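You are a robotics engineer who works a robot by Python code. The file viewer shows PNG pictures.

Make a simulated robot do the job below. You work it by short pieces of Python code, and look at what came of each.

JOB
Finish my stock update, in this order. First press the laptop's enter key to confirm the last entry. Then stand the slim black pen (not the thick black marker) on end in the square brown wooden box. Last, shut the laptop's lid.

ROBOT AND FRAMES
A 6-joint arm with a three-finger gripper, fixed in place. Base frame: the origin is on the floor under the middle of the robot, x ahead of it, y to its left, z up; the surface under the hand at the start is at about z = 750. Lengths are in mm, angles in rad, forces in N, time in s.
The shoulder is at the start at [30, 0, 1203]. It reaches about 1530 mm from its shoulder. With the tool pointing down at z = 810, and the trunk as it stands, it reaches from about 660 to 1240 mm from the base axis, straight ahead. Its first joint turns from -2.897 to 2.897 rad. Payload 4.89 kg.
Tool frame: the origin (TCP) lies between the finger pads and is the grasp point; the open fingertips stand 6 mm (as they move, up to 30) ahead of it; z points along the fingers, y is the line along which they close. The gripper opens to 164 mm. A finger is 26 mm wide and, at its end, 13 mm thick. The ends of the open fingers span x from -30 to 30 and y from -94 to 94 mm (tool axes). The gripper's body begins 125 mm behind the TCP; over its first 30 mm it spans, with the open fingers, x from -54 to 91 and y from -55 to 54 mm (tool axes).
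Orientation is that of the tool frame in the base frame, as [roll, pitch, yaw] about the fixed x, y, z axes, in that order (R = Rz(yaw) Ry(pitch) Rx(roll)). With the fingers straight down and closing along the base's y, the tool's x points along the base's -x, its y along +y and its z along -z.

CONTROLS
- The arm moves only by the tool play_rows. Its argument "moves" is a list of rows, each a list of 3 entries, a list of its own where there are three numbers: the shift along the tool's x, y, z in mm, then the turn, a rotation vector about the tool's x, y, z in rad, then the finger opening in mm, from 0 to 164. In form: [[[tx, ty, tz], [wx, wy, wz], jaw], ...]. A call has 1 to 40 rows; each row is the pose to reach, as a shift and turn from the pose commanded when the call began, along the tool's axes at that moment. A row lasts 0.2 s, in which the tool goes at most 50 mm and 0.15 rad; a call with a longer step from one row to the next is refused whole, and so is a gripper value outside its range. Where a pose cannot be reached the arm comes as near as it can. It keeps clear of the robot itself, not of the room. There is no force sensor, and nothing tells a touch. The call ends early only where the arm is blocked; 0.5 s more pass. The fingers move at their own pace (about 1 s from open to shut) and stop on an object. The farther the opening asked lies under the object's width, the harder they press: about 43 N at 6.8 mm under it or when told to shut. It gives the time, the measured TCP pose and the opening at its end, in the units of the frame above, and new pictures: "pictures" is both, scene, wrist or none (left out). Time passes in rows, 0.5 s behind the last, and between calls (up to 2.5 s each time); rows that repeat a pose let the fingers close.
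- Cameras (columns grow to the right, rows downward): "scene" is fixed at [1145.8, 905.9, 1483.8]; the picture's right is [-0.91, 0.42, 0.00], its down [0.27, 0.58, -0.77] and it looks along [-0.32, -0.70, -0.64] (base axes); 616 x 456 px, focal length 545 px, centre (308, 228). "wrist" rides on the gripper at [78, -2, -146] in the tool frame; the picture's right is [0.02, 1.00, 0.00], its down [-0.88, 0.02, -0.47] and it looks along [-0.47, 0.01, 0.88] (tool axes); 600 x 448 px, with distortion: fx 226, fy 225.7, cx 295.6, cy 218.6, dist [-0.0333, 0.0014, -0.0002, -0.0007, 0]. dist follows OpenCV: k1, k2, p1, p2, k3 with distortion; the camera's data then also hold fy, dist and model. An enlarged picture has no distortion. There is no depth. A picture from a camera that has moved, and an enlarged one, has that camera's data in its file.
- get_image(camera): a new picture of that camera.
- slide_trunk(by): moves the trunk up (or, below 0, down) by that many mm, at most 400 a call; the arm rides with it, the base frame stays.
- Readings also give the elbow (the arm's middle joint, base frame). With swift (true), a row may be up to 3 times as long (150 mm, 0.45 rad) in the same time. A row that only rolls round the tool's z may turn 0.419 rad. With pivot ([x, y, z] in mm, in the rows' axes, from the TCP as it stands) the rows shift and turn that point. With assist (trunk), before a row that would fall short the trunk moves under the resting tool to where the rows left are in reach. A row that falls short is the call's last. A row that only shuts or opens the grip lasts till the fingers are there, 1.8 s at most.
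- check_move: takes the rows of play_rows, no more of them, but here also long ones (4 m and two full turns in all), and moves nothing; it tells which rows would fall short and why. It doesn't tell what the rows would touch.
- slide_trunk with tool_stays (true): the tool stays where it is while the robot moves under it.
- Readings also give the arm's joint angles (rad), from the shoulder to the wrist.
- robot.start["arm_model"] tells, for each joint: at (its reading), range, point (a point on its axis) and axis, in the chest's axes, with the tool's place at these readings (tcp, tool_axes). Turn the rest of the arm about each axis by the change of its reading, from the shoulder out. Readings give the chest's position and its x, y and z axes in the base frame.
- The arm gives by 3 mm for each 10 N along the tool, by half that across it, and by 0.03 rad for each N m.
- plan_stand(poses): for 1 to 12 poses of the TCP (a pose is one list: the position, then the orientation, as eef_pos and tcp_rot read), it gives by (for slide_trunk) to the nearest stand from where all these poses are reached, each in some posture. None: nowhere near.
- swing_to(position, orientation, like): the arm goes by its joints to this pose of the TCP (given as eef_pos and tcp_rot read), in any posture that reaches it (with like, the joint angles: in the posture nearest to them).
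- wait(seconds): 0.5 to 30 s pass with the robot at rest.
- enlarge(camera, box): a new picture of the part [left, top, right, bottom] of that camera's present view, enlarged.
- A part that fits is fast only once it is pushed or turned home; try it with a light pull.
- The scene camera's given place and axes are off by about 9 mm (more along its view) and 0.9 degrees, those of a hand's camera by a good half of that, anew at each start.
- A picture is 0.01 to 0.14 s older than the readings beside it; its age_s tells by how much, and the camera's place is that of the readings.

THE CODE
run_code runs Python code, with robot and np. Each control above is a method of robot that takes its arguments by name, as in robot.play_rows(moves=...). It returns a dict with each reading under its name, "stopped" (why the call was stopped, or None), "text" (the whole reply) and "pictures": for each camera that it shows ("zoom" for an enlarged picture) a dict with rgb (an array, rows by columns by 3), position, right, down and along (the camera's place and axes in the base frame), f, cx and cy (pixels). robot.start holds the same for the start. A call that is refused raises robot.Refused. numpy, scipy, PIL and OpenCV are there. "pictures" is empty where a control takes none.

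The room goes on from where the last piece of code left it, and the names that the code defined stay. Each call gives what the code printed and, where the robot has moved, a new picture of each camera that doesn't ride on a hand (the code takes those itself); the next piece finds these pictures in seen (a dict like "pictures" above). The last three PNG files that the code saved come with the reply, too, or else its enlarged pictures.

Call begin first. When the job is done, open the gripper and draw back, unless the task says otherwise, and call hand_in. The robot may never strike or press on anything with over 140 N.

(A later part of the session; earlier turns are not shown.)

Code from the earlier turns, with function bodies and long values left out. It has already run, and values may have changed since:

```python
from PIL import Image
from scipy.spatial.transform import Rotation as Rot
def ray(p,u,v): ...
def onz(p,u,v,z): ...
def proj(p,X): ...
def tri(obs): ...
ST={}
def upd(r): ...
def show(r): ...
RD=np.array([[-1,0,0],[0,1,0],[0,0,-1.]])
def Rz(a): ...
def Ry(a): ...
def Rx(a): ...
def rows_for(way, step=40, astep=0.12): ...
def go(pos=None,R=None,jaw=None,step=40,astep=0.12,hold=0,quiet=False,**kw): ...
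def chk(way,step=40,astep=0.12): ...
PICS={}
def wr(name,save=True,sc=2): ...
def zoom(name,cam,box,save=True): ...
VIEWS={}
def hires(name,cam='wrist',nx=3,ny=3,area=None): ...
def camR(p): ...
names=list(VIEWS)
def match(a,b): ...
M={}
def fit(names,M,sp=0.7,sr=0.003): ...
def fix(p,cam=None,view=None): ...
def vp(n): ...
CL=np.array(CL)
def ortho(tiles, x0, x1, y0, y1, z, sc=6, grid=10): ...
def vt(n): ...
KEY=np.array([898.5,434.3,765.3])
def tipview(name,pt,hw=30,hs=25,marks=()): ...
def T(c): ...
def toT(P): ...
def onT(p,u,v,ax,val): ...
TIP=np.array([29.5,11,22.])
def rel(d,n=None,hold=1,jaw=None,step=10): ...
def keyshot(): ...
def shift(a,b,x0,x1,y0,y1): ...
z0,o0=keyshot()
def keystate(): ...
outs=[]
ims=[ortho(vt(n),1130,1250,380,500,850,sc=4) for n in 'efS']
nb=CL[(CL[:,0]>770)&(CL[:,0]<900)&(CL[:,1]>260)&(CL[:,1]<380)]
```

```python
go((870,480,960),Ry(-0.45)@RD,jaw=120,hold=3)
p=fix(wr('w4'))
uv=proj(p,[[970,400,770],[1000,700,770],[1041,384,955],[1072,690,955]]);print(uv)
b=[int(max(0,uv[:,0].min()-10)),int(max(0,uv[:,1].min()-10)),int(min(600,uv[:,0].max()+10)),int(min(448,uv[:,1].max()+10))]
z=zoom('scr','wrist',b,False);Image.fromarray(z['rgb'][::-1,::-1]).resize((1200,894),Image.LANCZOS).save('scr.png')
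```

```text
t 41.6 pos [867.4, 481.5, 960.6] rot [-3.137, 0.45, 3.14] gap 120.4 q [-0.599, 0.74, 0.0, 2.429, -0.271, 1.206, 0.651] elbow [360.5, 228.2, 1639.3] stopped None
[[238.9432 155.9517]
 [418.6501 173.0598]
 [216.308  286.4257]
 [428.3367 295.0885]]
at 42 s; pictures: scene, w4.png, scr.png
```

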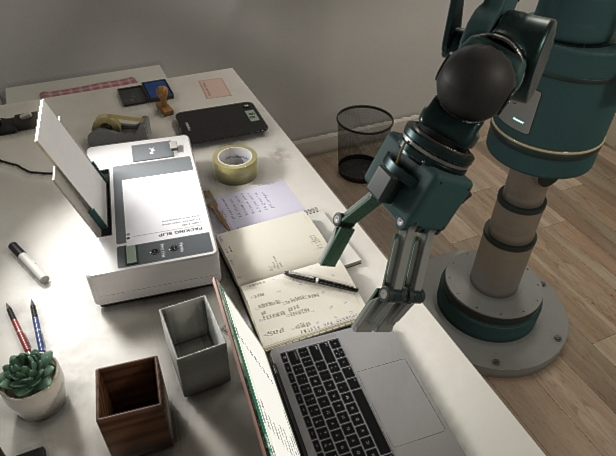

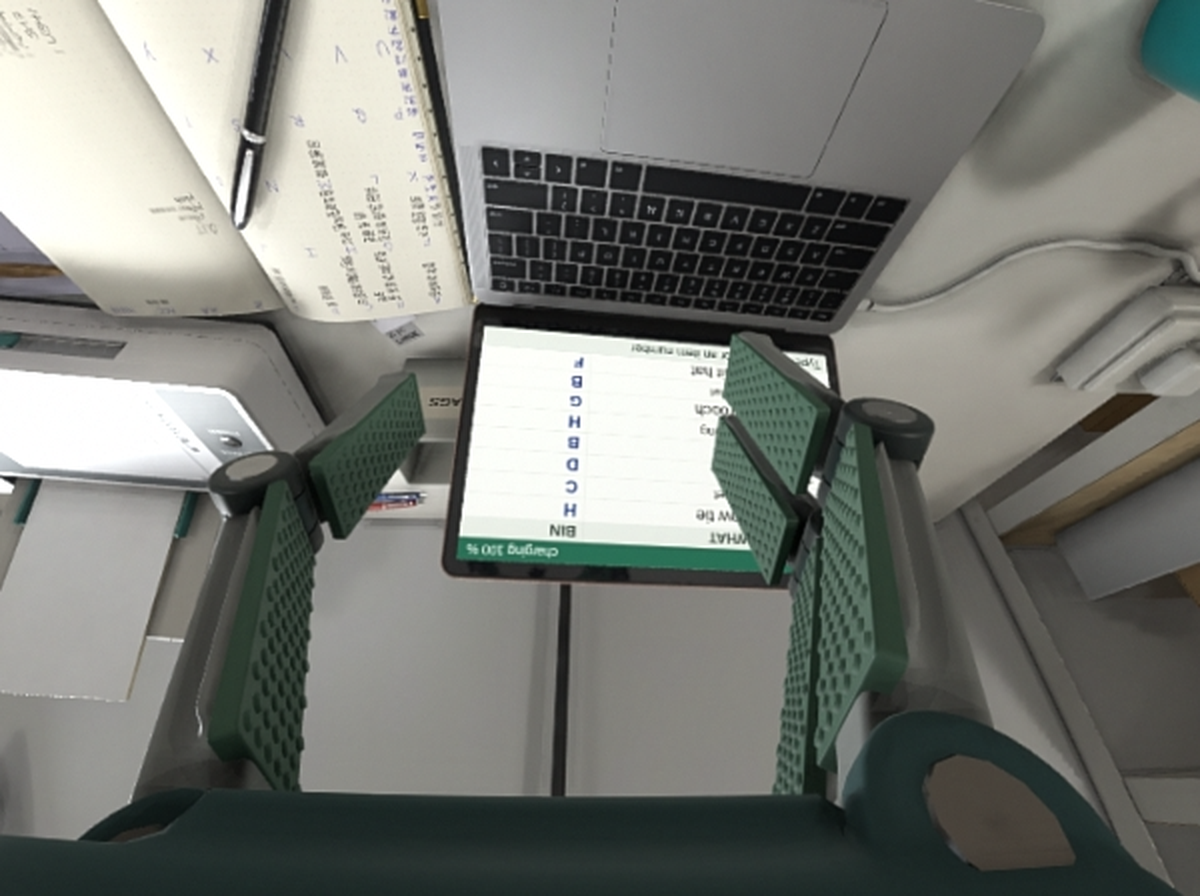

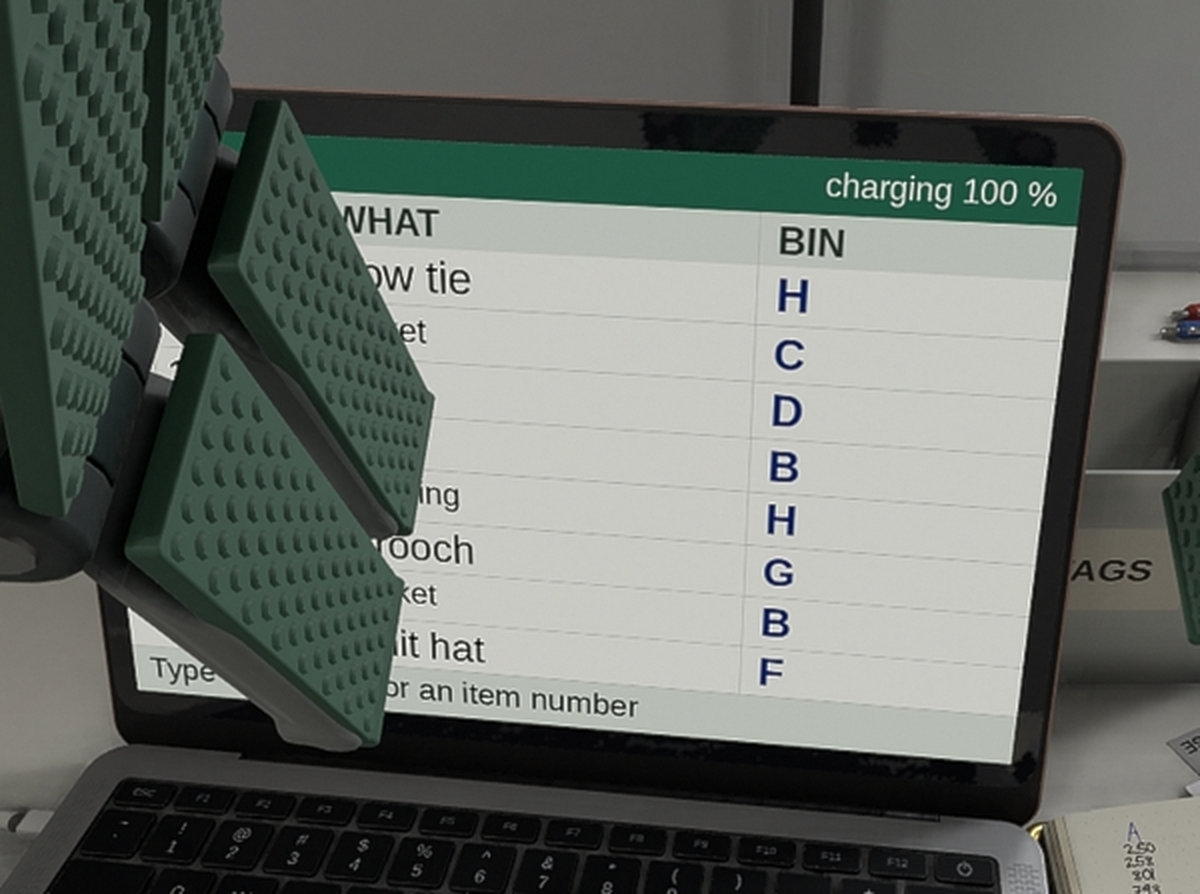

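```python
go((850,560,960),Ry(-0.45)@RD,jaw=164,hold=2)
p=fix(wr('w4',False))
uv=proj(p,[[970,400,770],[1000,700,770],[1041,384,955],[1072,690,955]]);print(uv)
b=[int(max(0,uv[:,0].min()-10)),int(max(0,uv[:,1].min()-10)),int(min(600,uv[:,0].max()+10)),int(min(448,uv[:,1].max()+10))]
z=zoom('scr','wrist',b,False);Image.fromarray(z['rgb'][::-1,::-1]).resize((1200,894),Image.LANCZOS).save('scr.png')
```

```text
t 43.0 pos [851.3, 559.8, 957.9] rot [3.139, 0.454, -3.136] gap 164.2 q [-0.681, 0.778, 0.0, 2.391, -0.295, 1.222, 0.73] elbow [351.7, 263.9, 1623.9] stopped None
[[190.7683 163.4992]
 [368.2591 179.3006]
 [162.3957 289.7002]
 [370.7937 298.1041]]
at 43 s; pictures: scene, scr.png
```

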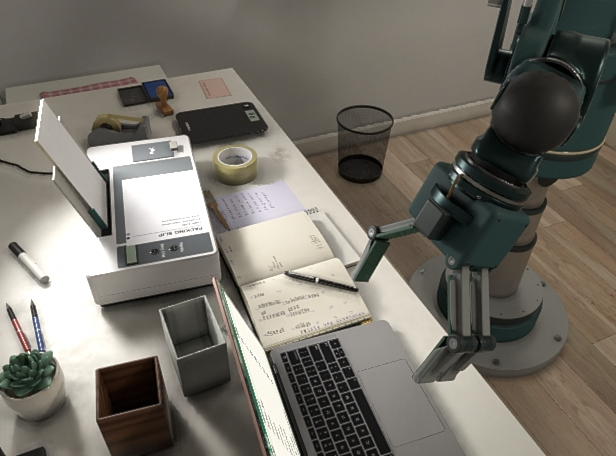

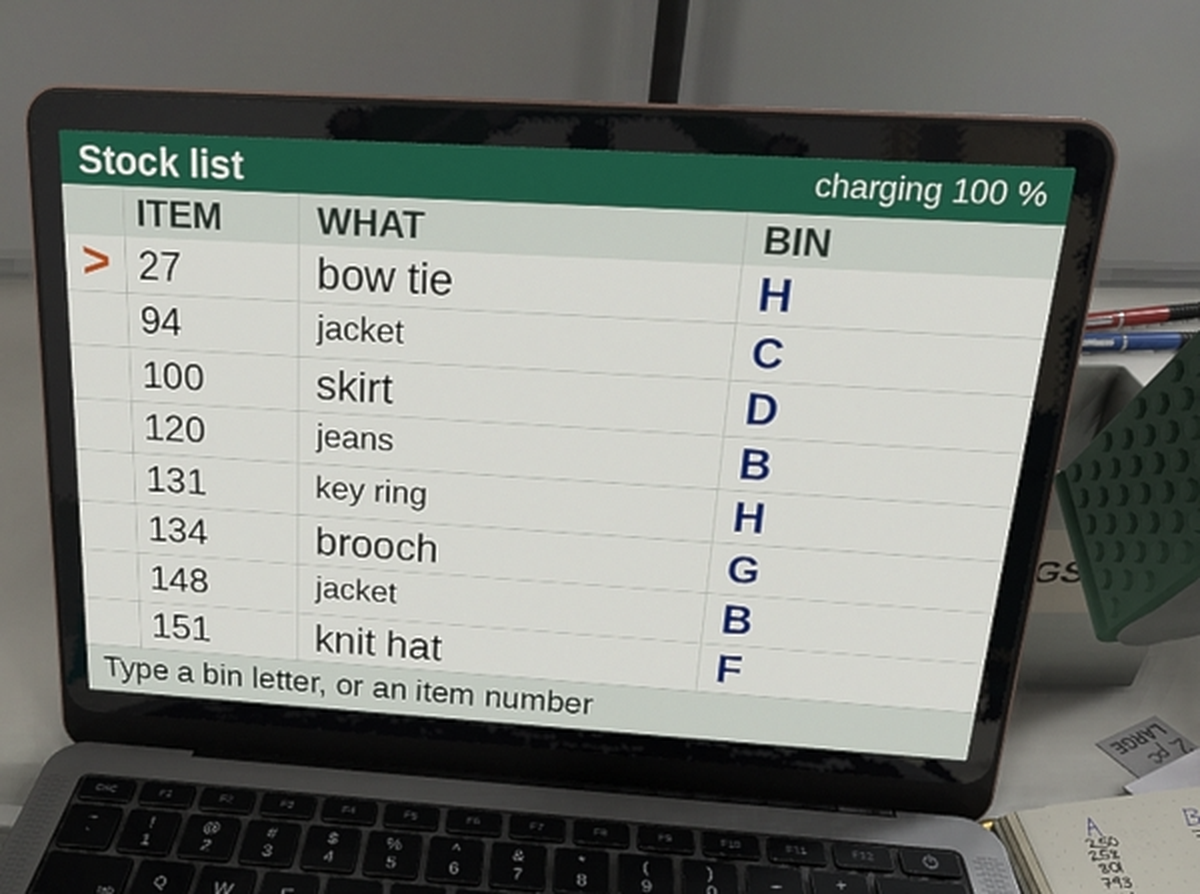

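```python
Rp=Rz(np.radians(-35.7))@RD
go((800,400,960),RD,jaw=100)
go((815,345,880),Rp,jaw=100,hold=1)
hires('h',area=(120,40,480,310),nx=3,ny=3)
Image.fromarray(PICS['h']['rgb']).resize((1200,896),Image.LANCZOS).save('h.png')
go((790,270,880),Rp,jaw=164,hold=2)
hires('i',area=(180,40,540,310),nx=3,ny=3)
Image.fromarray(PICS['i']['rgb']).resize((1200,896),Image.LANCZOS).save('i.png')
```

```text
t 44.5 pos [798.6, 401.0, 962.2] rot [3.138, 0.003, -3.14] gap 99.9 q [-0.48, 0.709, 0.0, 2.375, 0.003, 1.567, 0.478] elbow [371.0, 178.8, 1654.4] stopped None
t 46.2 pos [814.2, 345.3, 880.8] rot [-3.137, -0.003, 2.515] gap 99.9 q [-0.415, 0.808, 0.0, 2.492, 0.0, 1.578, 1.042] elbow [421.3, 174.4, 1612.6] stopped None
h 4413
t 47.2 pos [790.6, 270.0, 877.5] rot [-3.139, 0.001, 2.517] gap 163.6 q [-0.34, 0.759, 0.0, 2.562, -0.002, 1.573, 0.965] elbow [413.1, 136.7, 1630.5] stopped None
i 3987
at 47 s; pictures: scene, h.png, i.png
```

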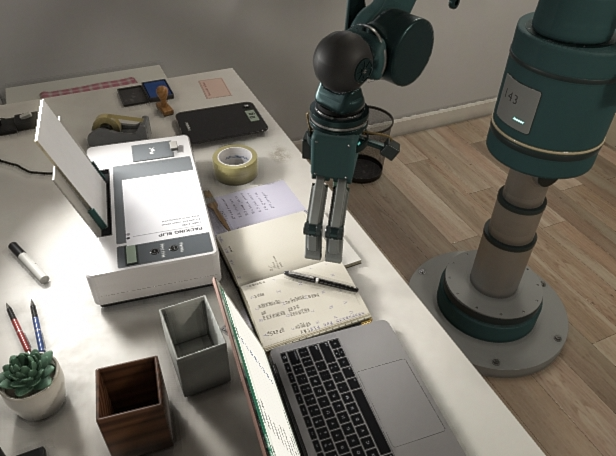

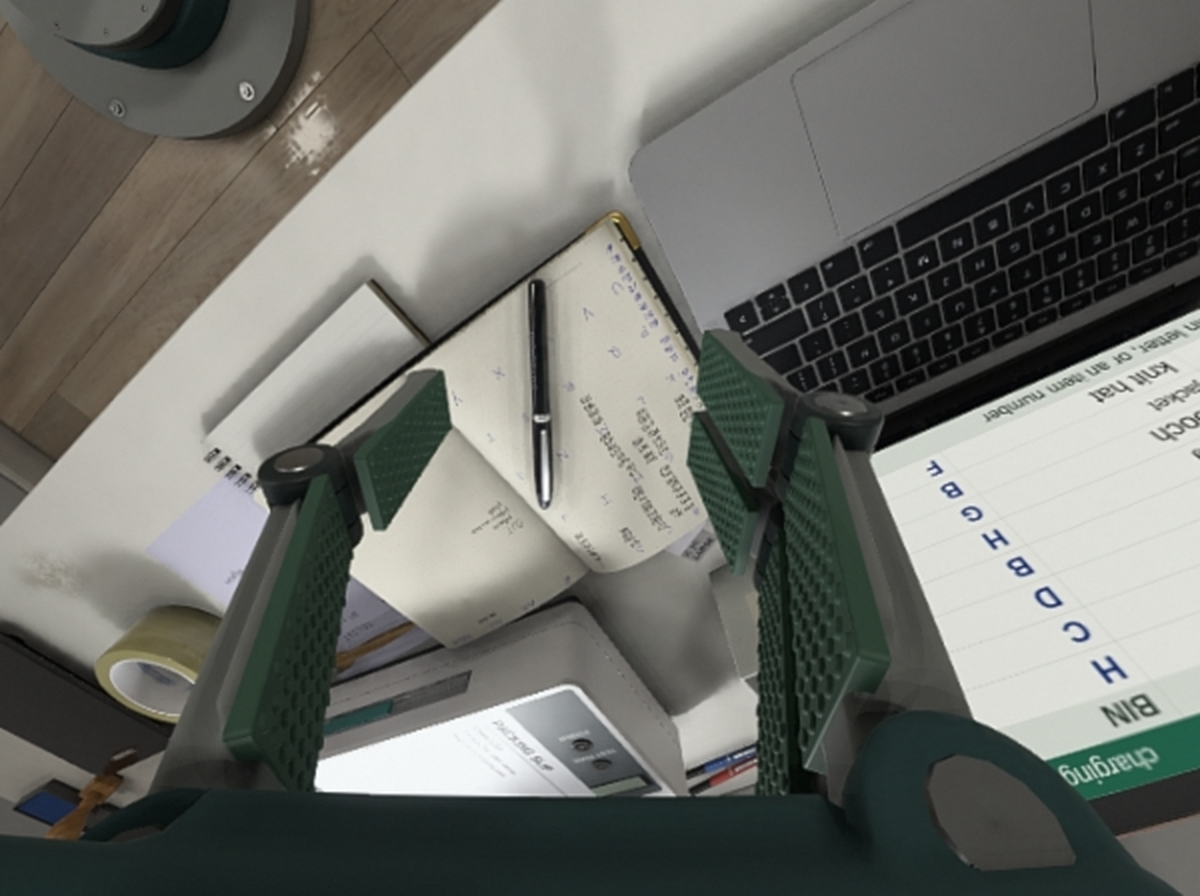

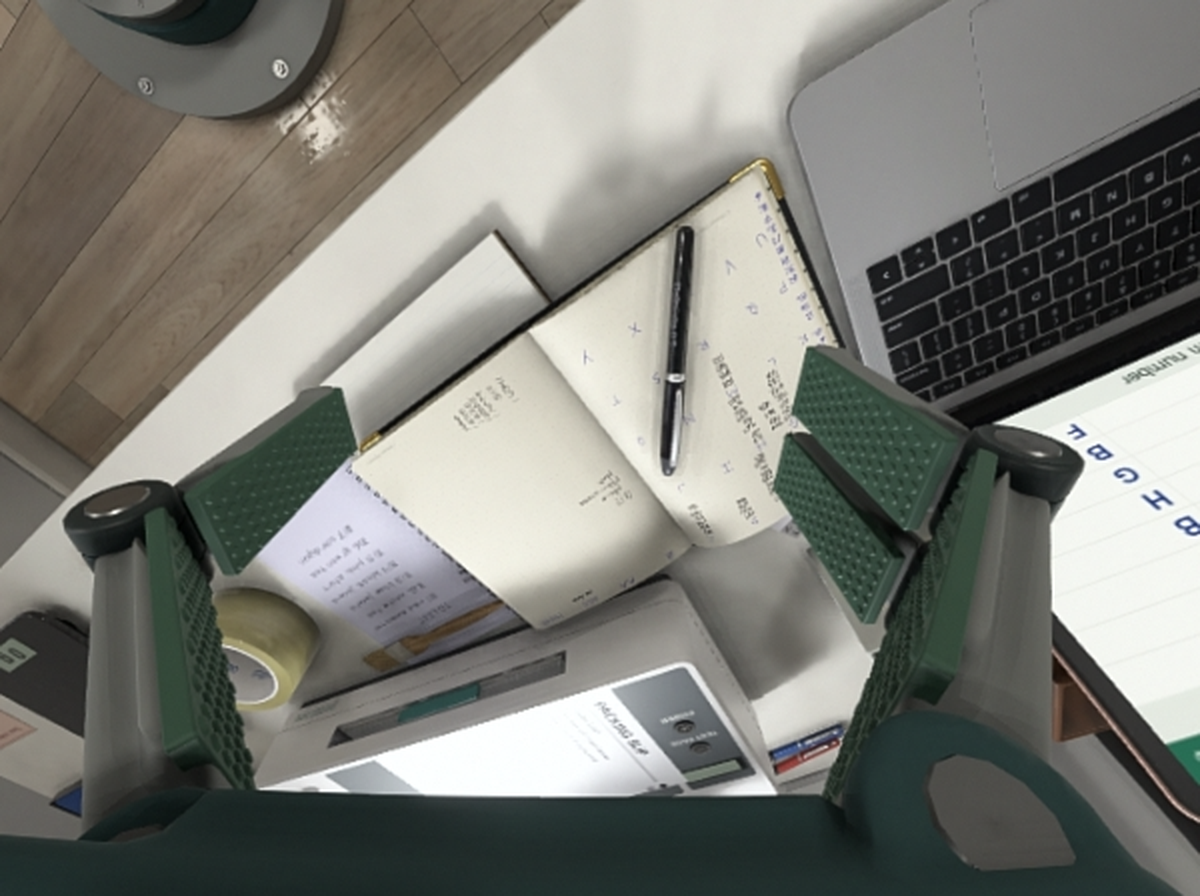

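```python
for b in 'hi':
    for a in names:
        M[a,b]=match(a,b)
    names.append(b)
X,POSES,sd,fun=fit(names,M)
print(np.median(np.abs(fun)));print('mount',X[:6],sd[:6])
for i,n in enumerate(names):print(n,X[6+6*i:12+6*i])
CL=[]
for (a,b),m in M.items():
    pa=dict(vp(a),f=1,fy=1,cx=0,cy=0,dist=None);pb=dict(vp(b),f=1,fy=1,cx=0,cy=0,dist=None)
    if np.linalg.norm(pa['position']-pb['position'])<70:continue
    for i,j in m:
        P,e=tri([(pa,*VIEWS[a]['n'][i]),(pb,*VIEWS[b]['n'][j])])
        if e[0]<0.2:CL.append(P)
CL=np.array(CL)
kb=CL[(CL[:,0]>850)&(CL[:,0]<950)&(CL[:,1]>410)&(CL[:,1]<680)]
print('kb z',np.percentile(kb[:,2],[10,25,50,75,90]))
nb=CL[(CL[:,0]>770)&(CL[:,0]<950)&(CL[:,1]>300)&(CL[:,1]<378)]
w=np.ones(len(nb),bool)
for it in range(8):
    A=np.c_[np.ones(len(nb)),nb[:,0]-800,nb[:,1]-335];c=np.linalg.lstsq(A[w],nb[w,2],rcond=None)[0];e=nb[:,2]-A@c;w=np.abs(e)<max(0.8,2*e[w].std())
print('page',c,w.sum(),e[w].std());PAGE=c
print(np.c_[nb,e][nb[:,0]<815][:40])
ims=[np.hstack([ortho(vt(n),765,845,295,365,z,sc=4.5) for n in 'bchiS']) for z in (778,784)]
Image.fromarray(np.vstack(ims)).save('p.png')
```

```text
0.18982776554126352
mount [ 8.4353  2.8392  2.4687 -0.0023 -0.0007  0.0082] [0.4303 1.3799 2.4815 0.0014 0.0015 0.0017]
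a [-0.2169 -1.3226  0.9107  0.0013 -0.0009  0.0008]
b [ 0.3342  0.0281  0.2011  0.0012 -0.0012 -0.0013]
c [-0.1653  0.5817 -1.4601 -0.0025 -0.0029  0.001 ]
d [ 0.0583 -0.8616  0.471  -0.0004 -0.0016 -0.0005]
e [-0.2541  1.2083  0.0508 -0.0021  0.0018 -0.0005]
f [ 0.2591 -0.6972 -1.0548 -0.0011  0.0008 -0.0014]
g [-0.4841 -0.0089  1.0806  0.0014 -0.0013  0.0009]
S [ 3.8323 15.0293  6.4048  0.0112  0.0197  0.0084]
h [-0.5047  0.758  -0.1771  0.0018 -0.0011 -0.0009]
i [ 0.9441  0.1992 -0.0713  0.001  -0.0017 -0.    ]
kb z [763.4263 764.3179 765.0647 765.3598 765.8623]
page [775.4344   0.0161  -0.2538] 1477 0.3034942880336122
[[782.8303 371.9217 767.5077   1.7207]
 [804.7806 333.7078 775.2551  -0.5843]
 [780.2814 351.3859 776.0154   5.0576]
 [781.9868 354.0104 771.2865   0.9673]
 [782.9275 372.0043 767.7051   1.9375]
 [802.5211 335.3997 776.1338   0.7602]
 [800.715  336.4    772.7204  -2.3702]
 [774.9633 344.8773 778.38     5.8561]
 [777.2138 352.2261 777.9078   7.2127]
 [771.8405 318.2469 768.5832 -10.649 ]
 [782.0159 351.0038 772.2222   1.1394]
 [782.4044 362.2525 769.4588   1.2246]
 [782.4044 362.2525 769.4588   1.2246]
 [783.6262 357.0612 770.9254   1.3541]
 [775.1245 349.0622 778.1333   6.6689]
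 [803.9484 332.8389 774.5684  -1.4781]
 [774.6659 343.1584 778.2861   5.3307]
 [782.757  371.9605 767.0584   1.2824]
 [775.6104 352.8967 774.7506   4.2516]
 [780.7523 357.0617 771.4851   1.9602]
 [798.4729 341.6341 797.4719  23.7459]
 [804.6296 333.7192 775.728   -0.106 ]
 [774.2116 342.9768 773.9992   1.0051]
 [775.6719 348.9895 776.7934   5.3017]
 [773.4386 360.0167 809.9375  41.2805]
 [773.4386 360.0167 809.9375  41.2805]
 [781.9691 356.6707 773.0246   3.3808]
 [777.3012 369.5484 826.514   60.2138]
 [777.3012 369.5484 826.514   60.2138]
 [781.5162 366.5646 778.3314  11.2059]
 [782.042  351.443  773.2291   2.2574]
 [782.4317 362.1239 769.3945   1.1273]
 [782.4317 362.1239 769.3945   1.1273]
 [802.5586 335.4392 775.9541   0.59  ]
 [782.0806 351.058  771.255    0.185 ]
 [780.0784 351.3755 773.486    2.5288]
 [782.3697 362.2465 769.4003   1.1652]
 [775.4232 349.2311 777.8232   6.3969]
 [782.0924 356.4787 771.4252   1.7307]
 [782.41   365.5656 768.5557   1.1623]]
at 47 s; pictures: p.png
```

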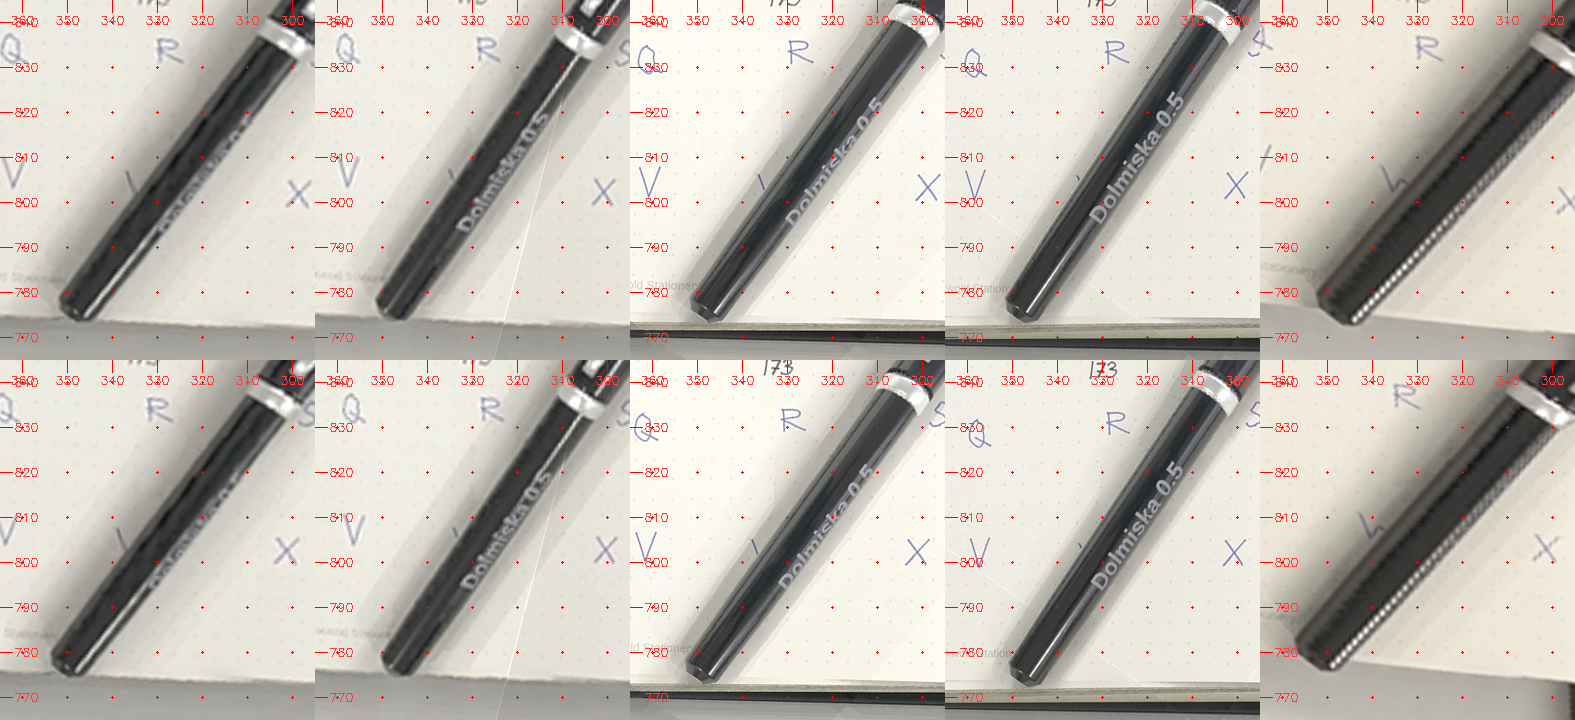

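```python
PE=np.array([775.5,348.5,776.6]);PD=np.array([62,-44,11.5]);PD/=np.linalg.norm(PD)
n=np.array([-0.01,0.23,1.]);print(n@PD);n-=PD*(n@PD);n/=np.linalg.norm(n);PN=n
Rg=np.c_[-PD,np.cross(-n,-PD),-n];print(Rg,np.linalg.det(Rg))
G=PE+17*PD   # pen axis point at tool x=0
hov=G+n*(20+35)
go(hov+[0,0,30],Rg,jaw=26,hold=3)
go(hov,Rg,step=15,hold=1)
outs=[]
for j in(10,26):
    go(jaw=j,hold=4)
    g=ST['gap']/2
    tipview('g%d'%j,T([0,0,30]),50,30,[T([x,g+13,z]) for x in(-30,-4,4,30) for z in (20,25,30)]+[T([30,g,25]),T([13,-g,25])])
```

```text
0.009884101517602245
[[-0.8063  0.5912  0.0175]
 [ 0.5722  0.7873 -0.2297]
 [-0.1496 -0.1752 -0.9731]] 1.0
t 49.1 pos [789.5, 350.3, 865.1] rot [-2.964, 0.156, 2.523] gap 26.5 q [-0.51, 0.843, 0.0, 2.519, -0.215, 1.665, 1.133] elbow [414.6, 216.9, 1598.2] stopped None
t 50.1 pos [786.2, 351.0, 832.4] rot [-2.964, 0.148, 2.522] gap 26.5 q [-0.508, 0.887, 0.0, 2.557, -0.209, 1.669, 1.129] elbow [433.5, 222.2, 1577.1] stopped None
t 51.7 pos [786.2, 351.2, 832.4] rot [-2.963, 0.146, 2.532] gap 10.5 q [-0.508, 0.887, 0.0, 2.557, -0.209, 1.667, 1.122] elbow [432.2, 222.8, 1575.0] stopped None
t 53.3 pos [786.2, 351.2, 832.4] rot [-2.963, 0.146, 2.532] gap 26.6 q [-0.508, 0.887, 0.0, 2.557, -0.209, 1.667, 1.122] elbow [432.2, 222.8, 1575.0] stopped None
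at 53 s; pictures: scene, g10.png, g26.png
```

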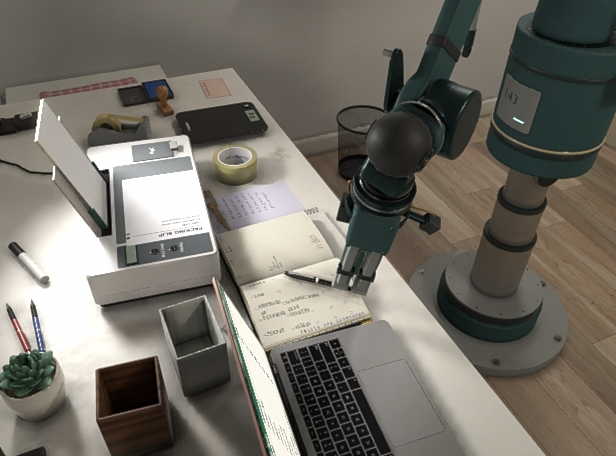

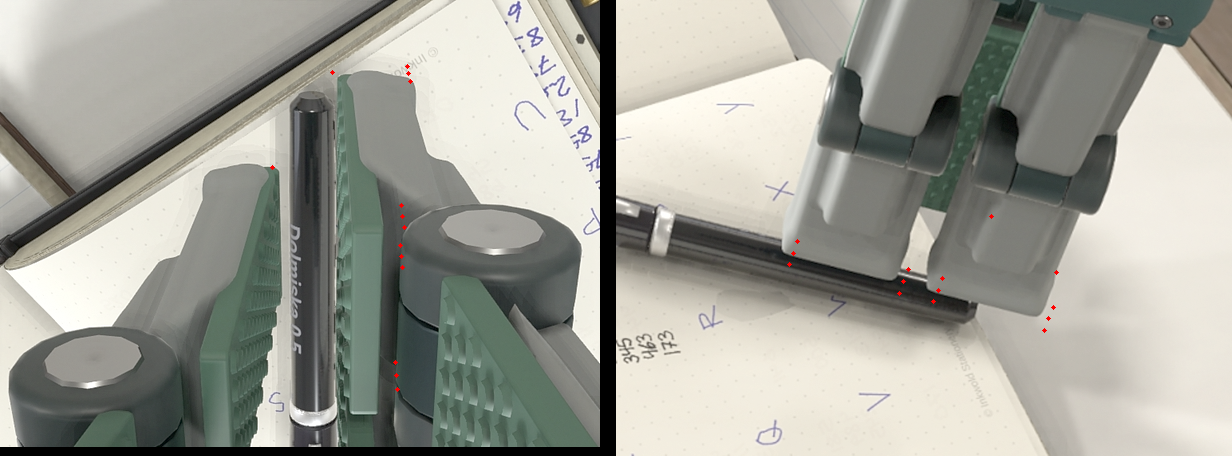

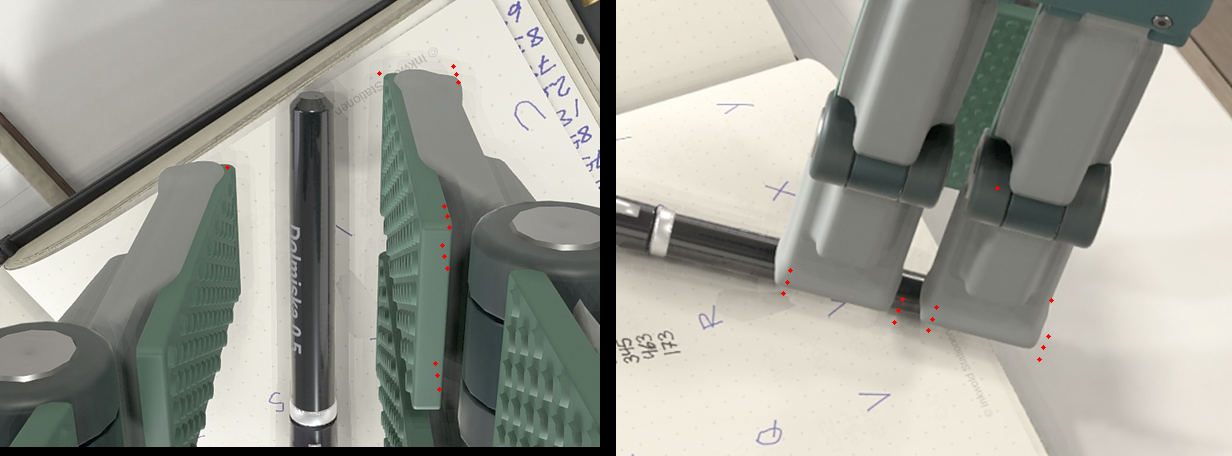

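```python
def penT():
    return toT(PE),ST['R'].T@PD
print(penT())
go(G+PN*(22+12),ST['R'],jaw=20,step=8,hold=2);print(penT())
go(G+PN*(22+4),ST['R'],jaw=20,step=4,hold=1);print(penT())
tipview('g',T([0,0,30]),50,30,[PE,PE+PD*30,PE+PD*60,T([30,23,26]),T([-30,23,26])])
```

```text
(array([15.2679,  1.4132, 54.7751]), array([-1.    , -0.0081, -0.0027]))
t 54.5 pos [790.3, 348.0, 812.7] rot [-2.963, 0.146, 2.532] gap 20.3 q [-0.503, 0.916, 0.0, 2.58, -0.209, 1.665, 1.117] elbow [441.1, 228.4, 1561.6] stopped None
(array([17.5403, -1.9116, 34.8021]), array([-1.    , -0.0081, -0.0027]))
t 55.4 pos [789.9, 342.9, 805.5] rot [-2.963, 0.146, 2.532] gap 20.3 q [-0.499, 0.922, 0.0, 2.592, -0.209, 1.665, 1.114] elbow [444.9, 224.8, 1564.7] stopped None
(array([19.0572,  1.0963, 26.6374]), array([-1.    , -0.0081, -0.0027]))
at 55 s; pictures: scene, g.png
```

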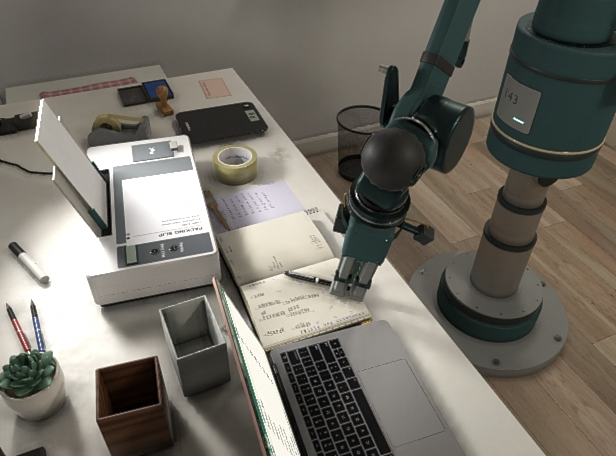

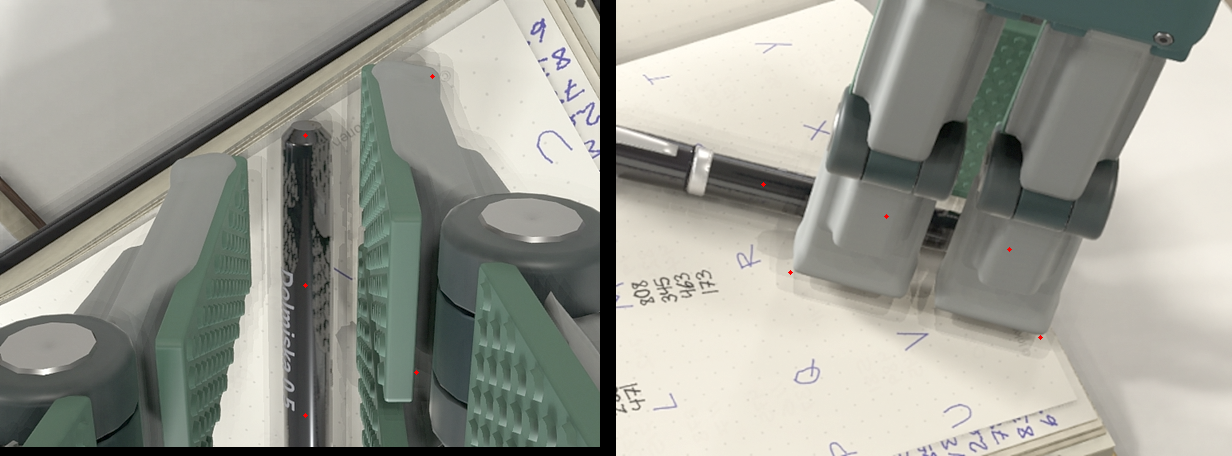

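```python
def relT(d,jaw=None,hold=1,step=10):return go(T(d),ST['R'],jaw=jaw,step=step,hold=hold)
relT([2,0,4],step=2.5);print(penT())
tipview('g1',T([0,0,30]),50,30,[PE,PE+PD*30,PE+PD*60,T([30,23,26]),T([-30,23,26])])
relT([0,0,0.5],jaw=13,hold=2)
relT([0,0,0.5],jaw=0,hold=5);print(penT())
tipview('g2',T([0,0,30]),50,30,[PE,PE+PD*30,PE+PD*60,T([30,18,25]),T([-30,18,25])])
```

```text
t 56.5 pos [786.6, 344.3, 804.0] rot [-2.968, 0.144, 2.529] gap 20.3 q [-0.501, 0.925, 0.0, 2.595, -0.204, 1.663, 1.115] elbow [440.2, 224.6, 1559.8] stopped None
(array([15.3095,  1.4968, 25.5927]), array([-1.    , -0.0055, -0.0052]))
t 58.6 pos [787.0, 344.5, 803.6] rot [-2.964, 0.139, 2.53] gap 12.4 q [-0.499, 0.927, 0.0, 2.594, -0.204, 1.669, 1.114] elbow [445.0, 225.9, 1558.0] stopped None
t 60.8 pos [786.3, 344.1, 804.1] rot [-2.966, 0.145, 2.528] gap 10.5 q [-0.501, 0.925, 0.0, 2.595, -0.206, 1.667, 1.117] elbow [445.1, 226.0, 1557.9] stopped None
(array([15.2178,  1.8857, 25.6342]), array([-1.    , -0.0044, -0.0044]))
at 61 s; pictures: scene, g1.png, g2.png
```

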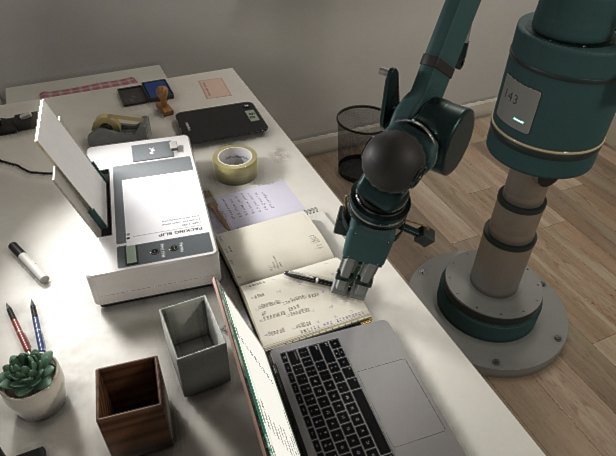

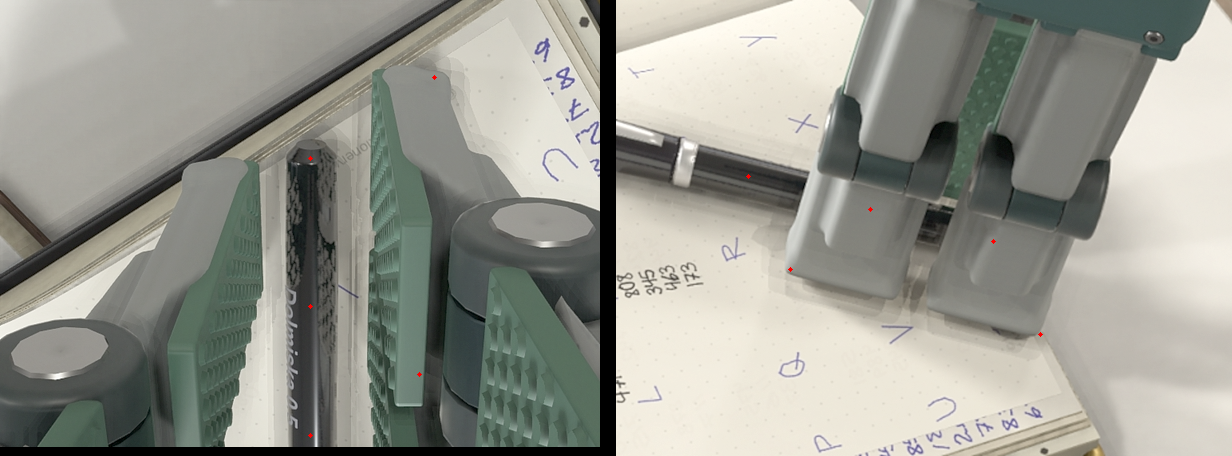

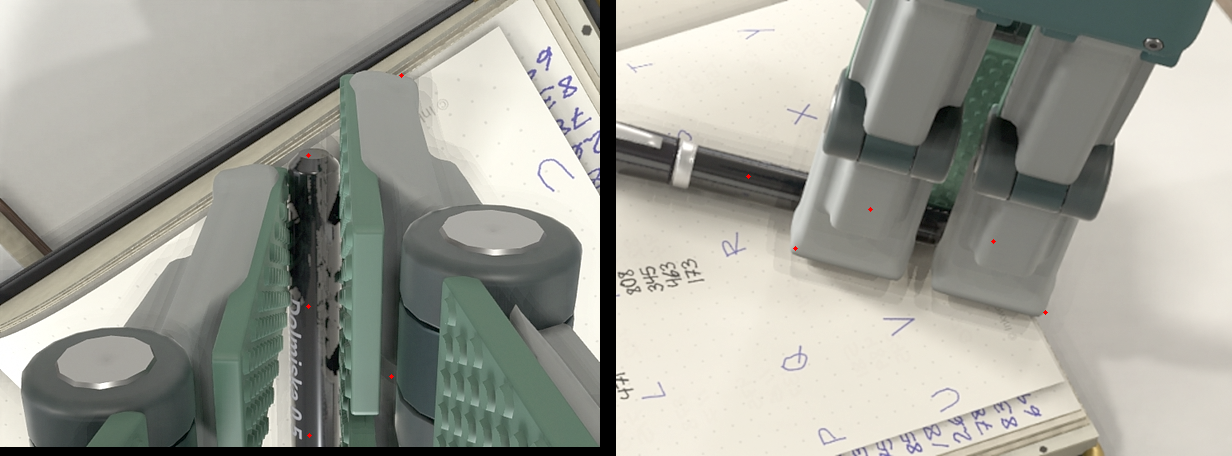

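```python
relT([0,0,-20],step=5)
relT([0,0,-50],step=15)
tipview('g3',T([-45,0,25]),85,50,[T([15,0,25]),T([-123,0,25])])
```

```text
t 64.8 pos [786.0, 348.2, 818.4] rot [-2.962, 0.145, 2.525] gap 10.5 q [-0.504, 0.906, 0.0, 2.574, -0.208, 1.67, 1.122] elbow [436.1, 224.1, 1569.3] stopped None
t 66.2 pos [784.8, 359.2, 868.3] rot [-2.961, 0.145, 2.529] gap 10.5 q [-0.517, 0.84, 0.0, 2.51, -0.209, 1.67, 1.133] elbow [413.7, 216.5, 1600.6] stopped None
at 66 s; pictures: scene, g3.png
```

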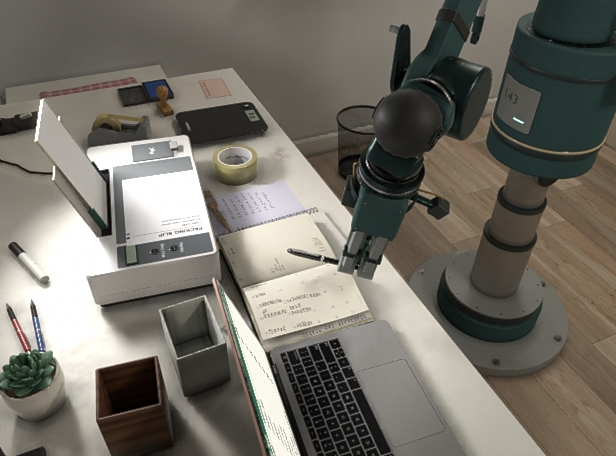

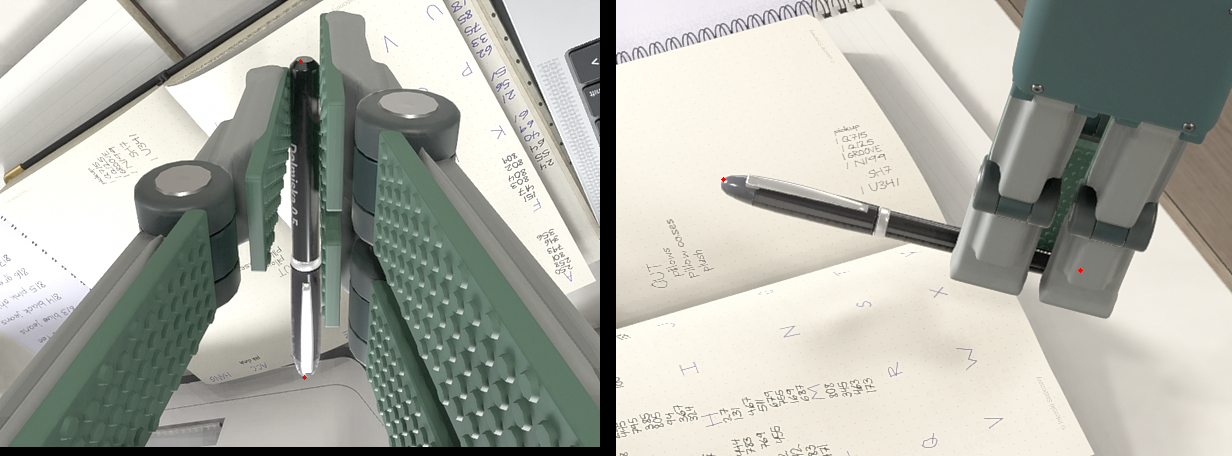

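```python
z=fix(robot.enlarge(camera='scene',box=[190,180,410,360])['pictures']['zoom'])
a=ortho(vt('S'),690,1000,20,440,775,sc=2,grid=50);b=ortho([z],690,1000,20,440,775,sc=2,grid=50)
Image.fromarray(np.hstack([a,b])).save('cmp.png')
```

```text
at 66 s; pictures: cmp.png
```

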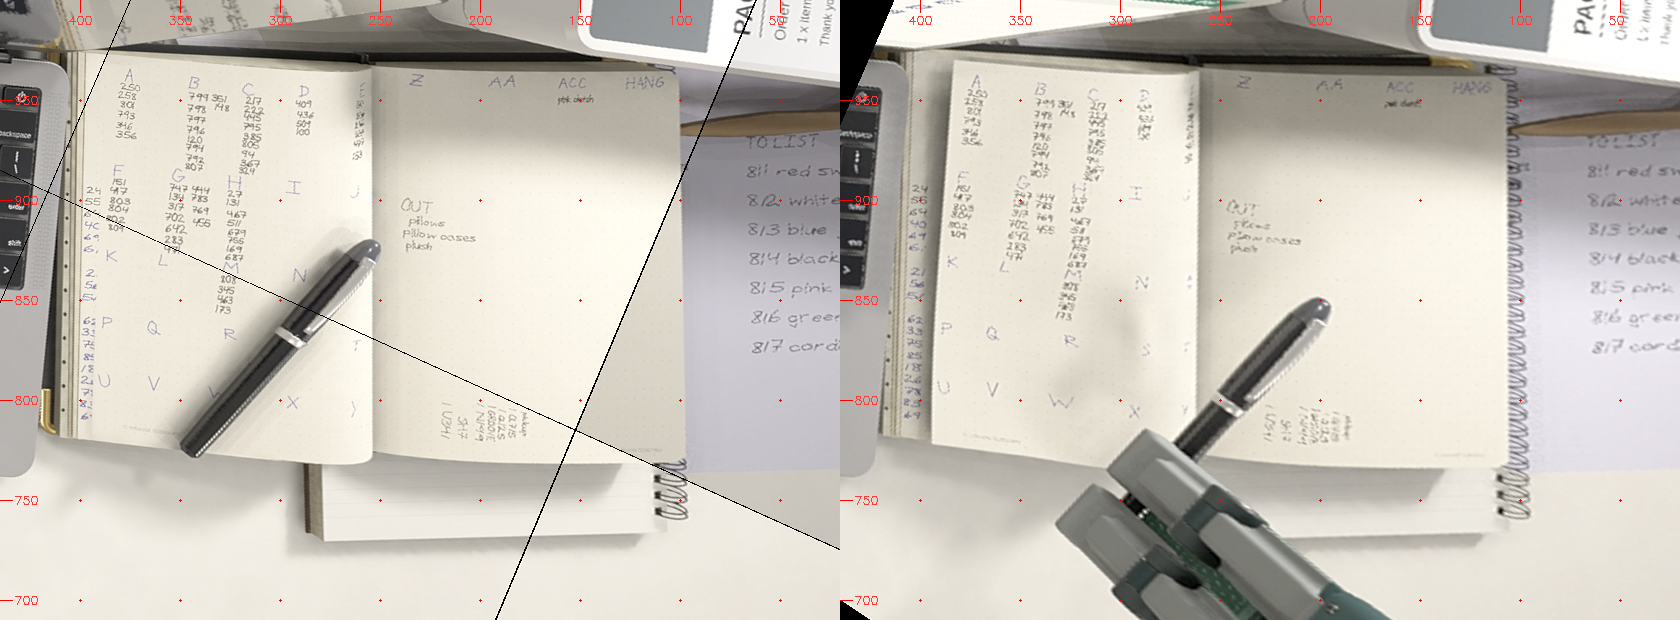

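```python
e_,f_,S_,c_,a_,b_=[vp(n) for n in 'efScab']
def tr(n,*o):
    P,e=tri([(p,u/2,v/2) for p,u,v in o]);print(n,P.round(1),e.round(1));return P
tr('grey far -y',(e_,455,265),(f_,444,456),(S_,319,620))
tr('grey far +y',(e_,584,265),(f_,501,378),(S_,354,724))
tr('grey near -y',(e_,443,162),(f_,379,416),(S_,411,591))
tr('grey near +y',(e_,583,159),(f_,430,331),(S_,452,688))
tr('brown far -y',(e_,560,390),(f_,581,462),(S_,191,740))
tr('brown far +y',(e_,651,401),(f_,643,410),(S_,192,838))
tr('brown near +y',(e_,668,310),(f_,582,347),(S_,328,812))
tr('brown near -y',(e_,572,300),(f_,516,406),(S_,315,712))
tr('power',(e_,271,188),(f_,337,513),(S_,348,496))
tr('test',(e_,278,235),(f_,362,531),(S_,309,502))
tr('paper top',(f_,389,727),(S_,105,347),(e_,98,448))
tr('lid -y',(e_,523,143),(f_,359,405),(S_,428,557),(a_,564,657),(c_,318,515))
tr('lid +y',(e_,1056,215),(c_,463,766))
tr('spot',(fix(PICS['w2']),497,688),(fix(PICS['w2']),497,688.5))
im=ortho(vt('e'),1130,1250,380,500,757,sc=5);im=np.clip(im*2.5,0,255).astype(np.uint8)
im2=ortho(vt('f'),1130,1250,380,500,757,sc=5);im2=np.clip(im2*2.5,0,255).astype(np.uint8)
Image.fromarray(np.hstack([im,im2])).save('bx.png')
```

```text
grey far -y [1113.4  315.8  841.2] [0.4 1.1 0.7]
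grey far +y [1112.3  420.6  840.3] [0.7 1.  0.3]
grey near -y [1041.   316.6  843.3] [0.6 1.8 1.3]
grey near +y [1039.1  419.5  842.6] [1.  0.9 0.2]
brown far -y [1218.3  400.1  852.4] [0.5 1.  0.9]
brown far +y [1226.1  481.   858.7] [1.2 0.8 1.8]
brown near +y [1146.6  490.9  851.9] [0.8 1.9 1.2]
brown near -y [1136.5  411.8  855.3] [1.7 1.3 0.6]
power [1057.7  176.1  835.4] [0.6 0.5 0.3]
test [1090.9  173.4  838.2] [0.2 0.6 0.4]
paper top [1215.8   90.2  974. ] [4.3 6.6 2.8]
lid -y [1039.5  393.   955.2] [2.3 2.1 0.9 1.8 1.2]
lid +y [1065.8  688.2  956. ] [0.3 0.3]
spot [ 650.4  408.  1213.5] [0. 0.]
at 66 s; pictures: bx.png
```

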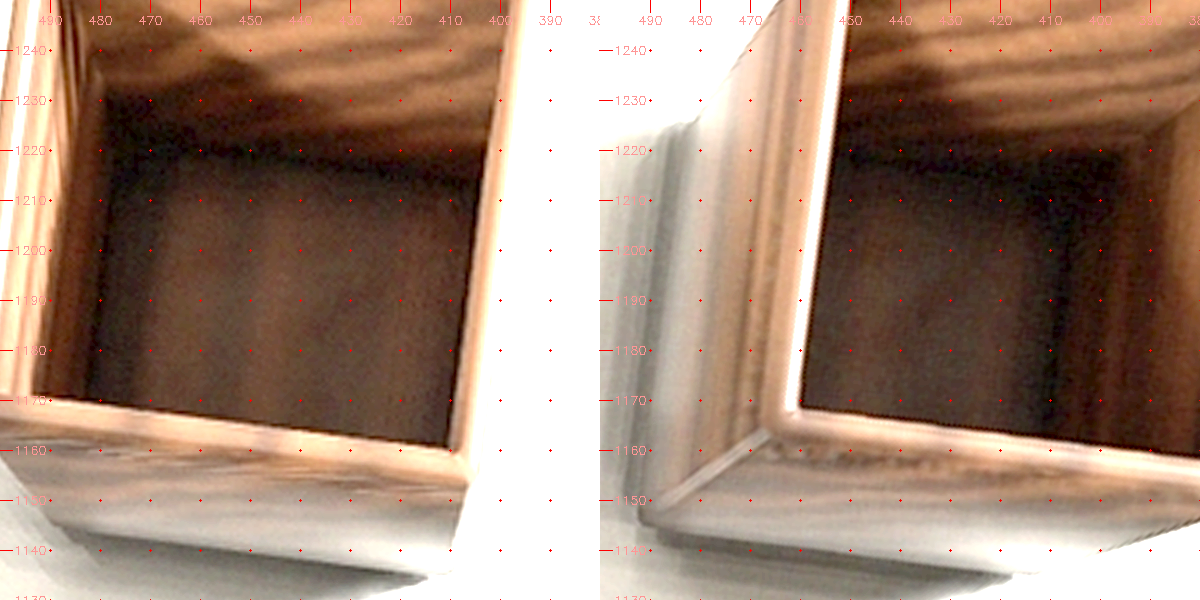

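```python
def Rplace(th,phi,az=38):
    th,phi,az=np.radians([th,phi,az])
    x=np.array([np.sin(th)*np.cos(az),np.sin(th)*np.sin(az),np.cos(th)])
    h=np.array([np.cos(phi),np.sin(phi),0]);z=h-np.array([0,0,1])*(h@x)/x[2];z/=np.linalg.norm(z)
    return np.c_[x,np.cross(z,x),z]
Rb=Rplace(13,58);print(Rb)
BC=np.array([1182.5,444.5,854]);dg=np.array([np.cos(np.radians(37.9)),np.sin(np.radians(37.9)),0])
RIMP=BC+dg*(51.6-15)
PF=RIMP-Rb@np.array([-36,0,25]);print('final',PF,'foot',PF+Rb@[-123,0,25],'finger',PF+Rb@[-30,18,30],PF+Rb@[-30,-18,30],'body',PF+Rb@[-54,55,-125],PF+Rb@[-54,-55,-125],'wrist',PF+Rb@[0,0,-297])
PA=PF+Rb[:,0]*125
W1=np.array([830,330,1030]);W2=np.array([950,300,1050]);W3=np.array([1110,310,1030])
Rm=Rplace(50,10,10)
chk([(W1,ST['R'],0),(W2,Rm,0),(W3,Rb,0),(PA,Rb,0),(PF,Rb,0)])
```

```text
[[ 0.1773  0.8369  0.5179]
 [ 0.1385 -0.5422  0.8288]
 [ 0.9744 -0.0752 -0.212 ]]
final [1204.8152  451.2494  894.3777] foot [1195.9585  454.9339  769.2298] finger [1230.0975  462.1984  857.4328] [1199.9694  481.7169  860.1396] body [1176.5378  310.3546  864.1279] [1084.4799  369.9946  872.3987] wrist [1051.007   205.1049  957.3456]
would fall short: row 2, 3 (row 2: joint 6 at its end (1 is at the shoulder); short by 13.0 mm and 0.279 rad; another posture of the arm reaches the last pose; with assist the robot looks for a place from which the rows are in reach)
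at 66 s; pictures: scene
```

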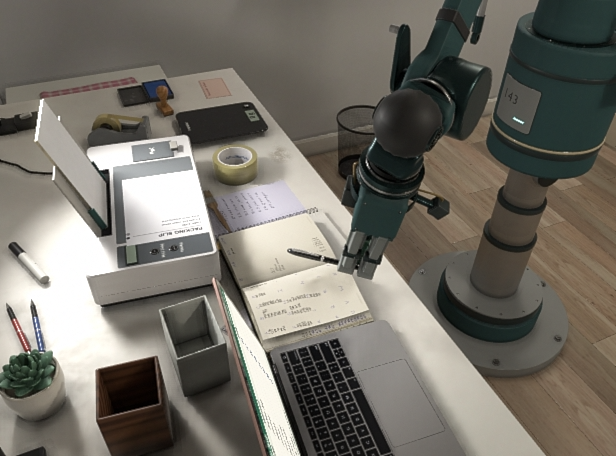

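```python
Ra1=Rz(np.radians(-122))@RD
def slerp(A,B,t):return A@Rot.from_rotvec(Rot.from_matrix(A.T@B).as_rotvec()*t).as_matrix()
chk([(W1,Rp,0),((850,300,1050),Ra1,0),(W2,slerp(Ra1,Rb,.5),0),(W3,Rb,0),(PA,Rb,0),(PF,Rb,0)])
# own IK for the wrist angles
def ik(P,R):
    Wc=np.array(P)-R[:,2]*297;a=np.arctan2(Wc[1],Wc[0]-30)
    f=np.array([np.cos(a),np.sin(a),0]);s=np.array([-np.sin(a),np.cos(a),0]);u=np.array([0,0,1.])
    B=np.c_[f,s,u];z=B.T@R[:,2];x=B.T@R[:,0]
    q6=np.arccos(z[0]);q5=np.arctan2(z[1],-z[2])
    R0=Rx(q5)@Ry(q6-np.pi/2)@RD;xx=R0.T@x
    return np.array([-a,q5,q6,np.arctan2(xx[1],xx[0])]),np.hypot(Wc[0]-30,Wc[1]),Wc[2]
print(ik(ST['pos'],ST['R']),ST['r']['joint angles'])
for P,R in [((850,300,1050),Ra1),(W2,slerp(Ra1,Rb,.5)),(W3,Rb),(PA,Rb),(PF,Rb)]:print(ik(P,R))
```

```text
every row is in reach
(array([-0.5172, -0.2078,  1.6727,  1.1323]), np.float64(863.9044673001472), np.float64(1157.4039533778378)) [-0.517, 0.84, 0.0, 2.51, -0.209, 1.67, 1.133]
(array([-0.3507,  0.    ,  1.5708,  2.48  ]), np.float64(873.155198117723), np.float64(1347.0))
(array([-0.1679,  0.5509,  1.152 ,  2.2109]), np.float64(836.4055962559391), np.float64(1281.182535168682))
(array([-0.0688,  1.309 ,  0.9598,  1.8003]), np.float64(928.3904927631896), np.float64(1092.9679427896951))
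(array([-0.2101,  1.2777,  0.824 ,  1.85  ]), np.float64(1066.612583126108), np.float64(1079.1418551047725))
(array([-0.1982,  1.2808,  0.8353,  1.8454]), np.float64(1041.4045261281258), np.float64(957.3455970066179))
at 66 s; pictures: scene
```

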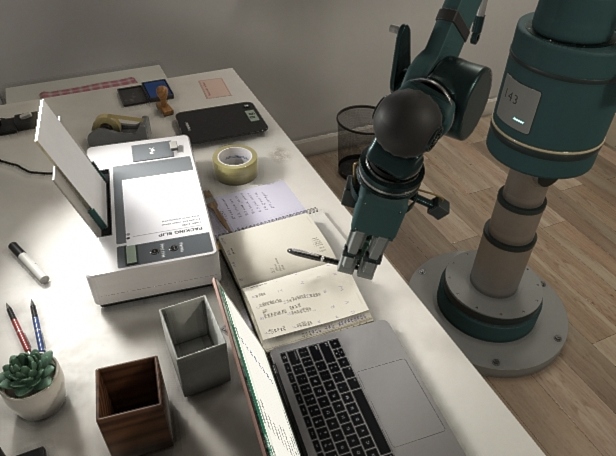

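```python
go((800,330,1000),Rp,step=25,astep=0.08)
go((850,300,1050),Ra1,step=25,astep=0.1)
go(W2,slerp(Ra1,Rb,.5),step=20,astep=0.08)
go((1090,310,1050),Rb,step=20,astep=0.08,hold=1)
wr('w5')
tipview('g4',T([-45,0,25]),85,70,[T([15,0,25]),T([-123,0,25])])
```

```text
t 68.1 pos [801.5, 329.5, 1000.0] rot [3.14, 0.003, 2.514] gap 10.5 q [-0.405, 0.628, 0.0, 2.353, -0.002, 1.567, 1.031] elbow [350.2, 135.0, 1681.5] stopped None
t 71.7 pos [850.2, 301.3, 1050.5] rot [-3.137, 0.006, 1.017] gap 10.5 q [-0.353, 0.621, 0.0, 2.239, 0.002, 1.576, 2.477] elbow [355.3, 119.1, 1686.5] stopped None
t 74.0 pos [949.2, 299.4, 1049.5] rot [-3.101, -0.686, 0.962] gap 10.5 q [-0.168, 0.648, 0.0, 2.384, 0.555, 1.147, 2.208] elbow [383.2, 57.3, 1676.0] stopped None
t 76.5 pos [1089.8, 309.7, 1047.2] rot [-2.801, -1.342, 0.665] gap 10.5 q [-0.07, 0.946, 0.0, 2.501, 1.306, 0.96, 1.803] elbow [507.8, 31.8, 1550.7] stopped None
at 76 s; pictures: scene, w5.png, g4.png
```

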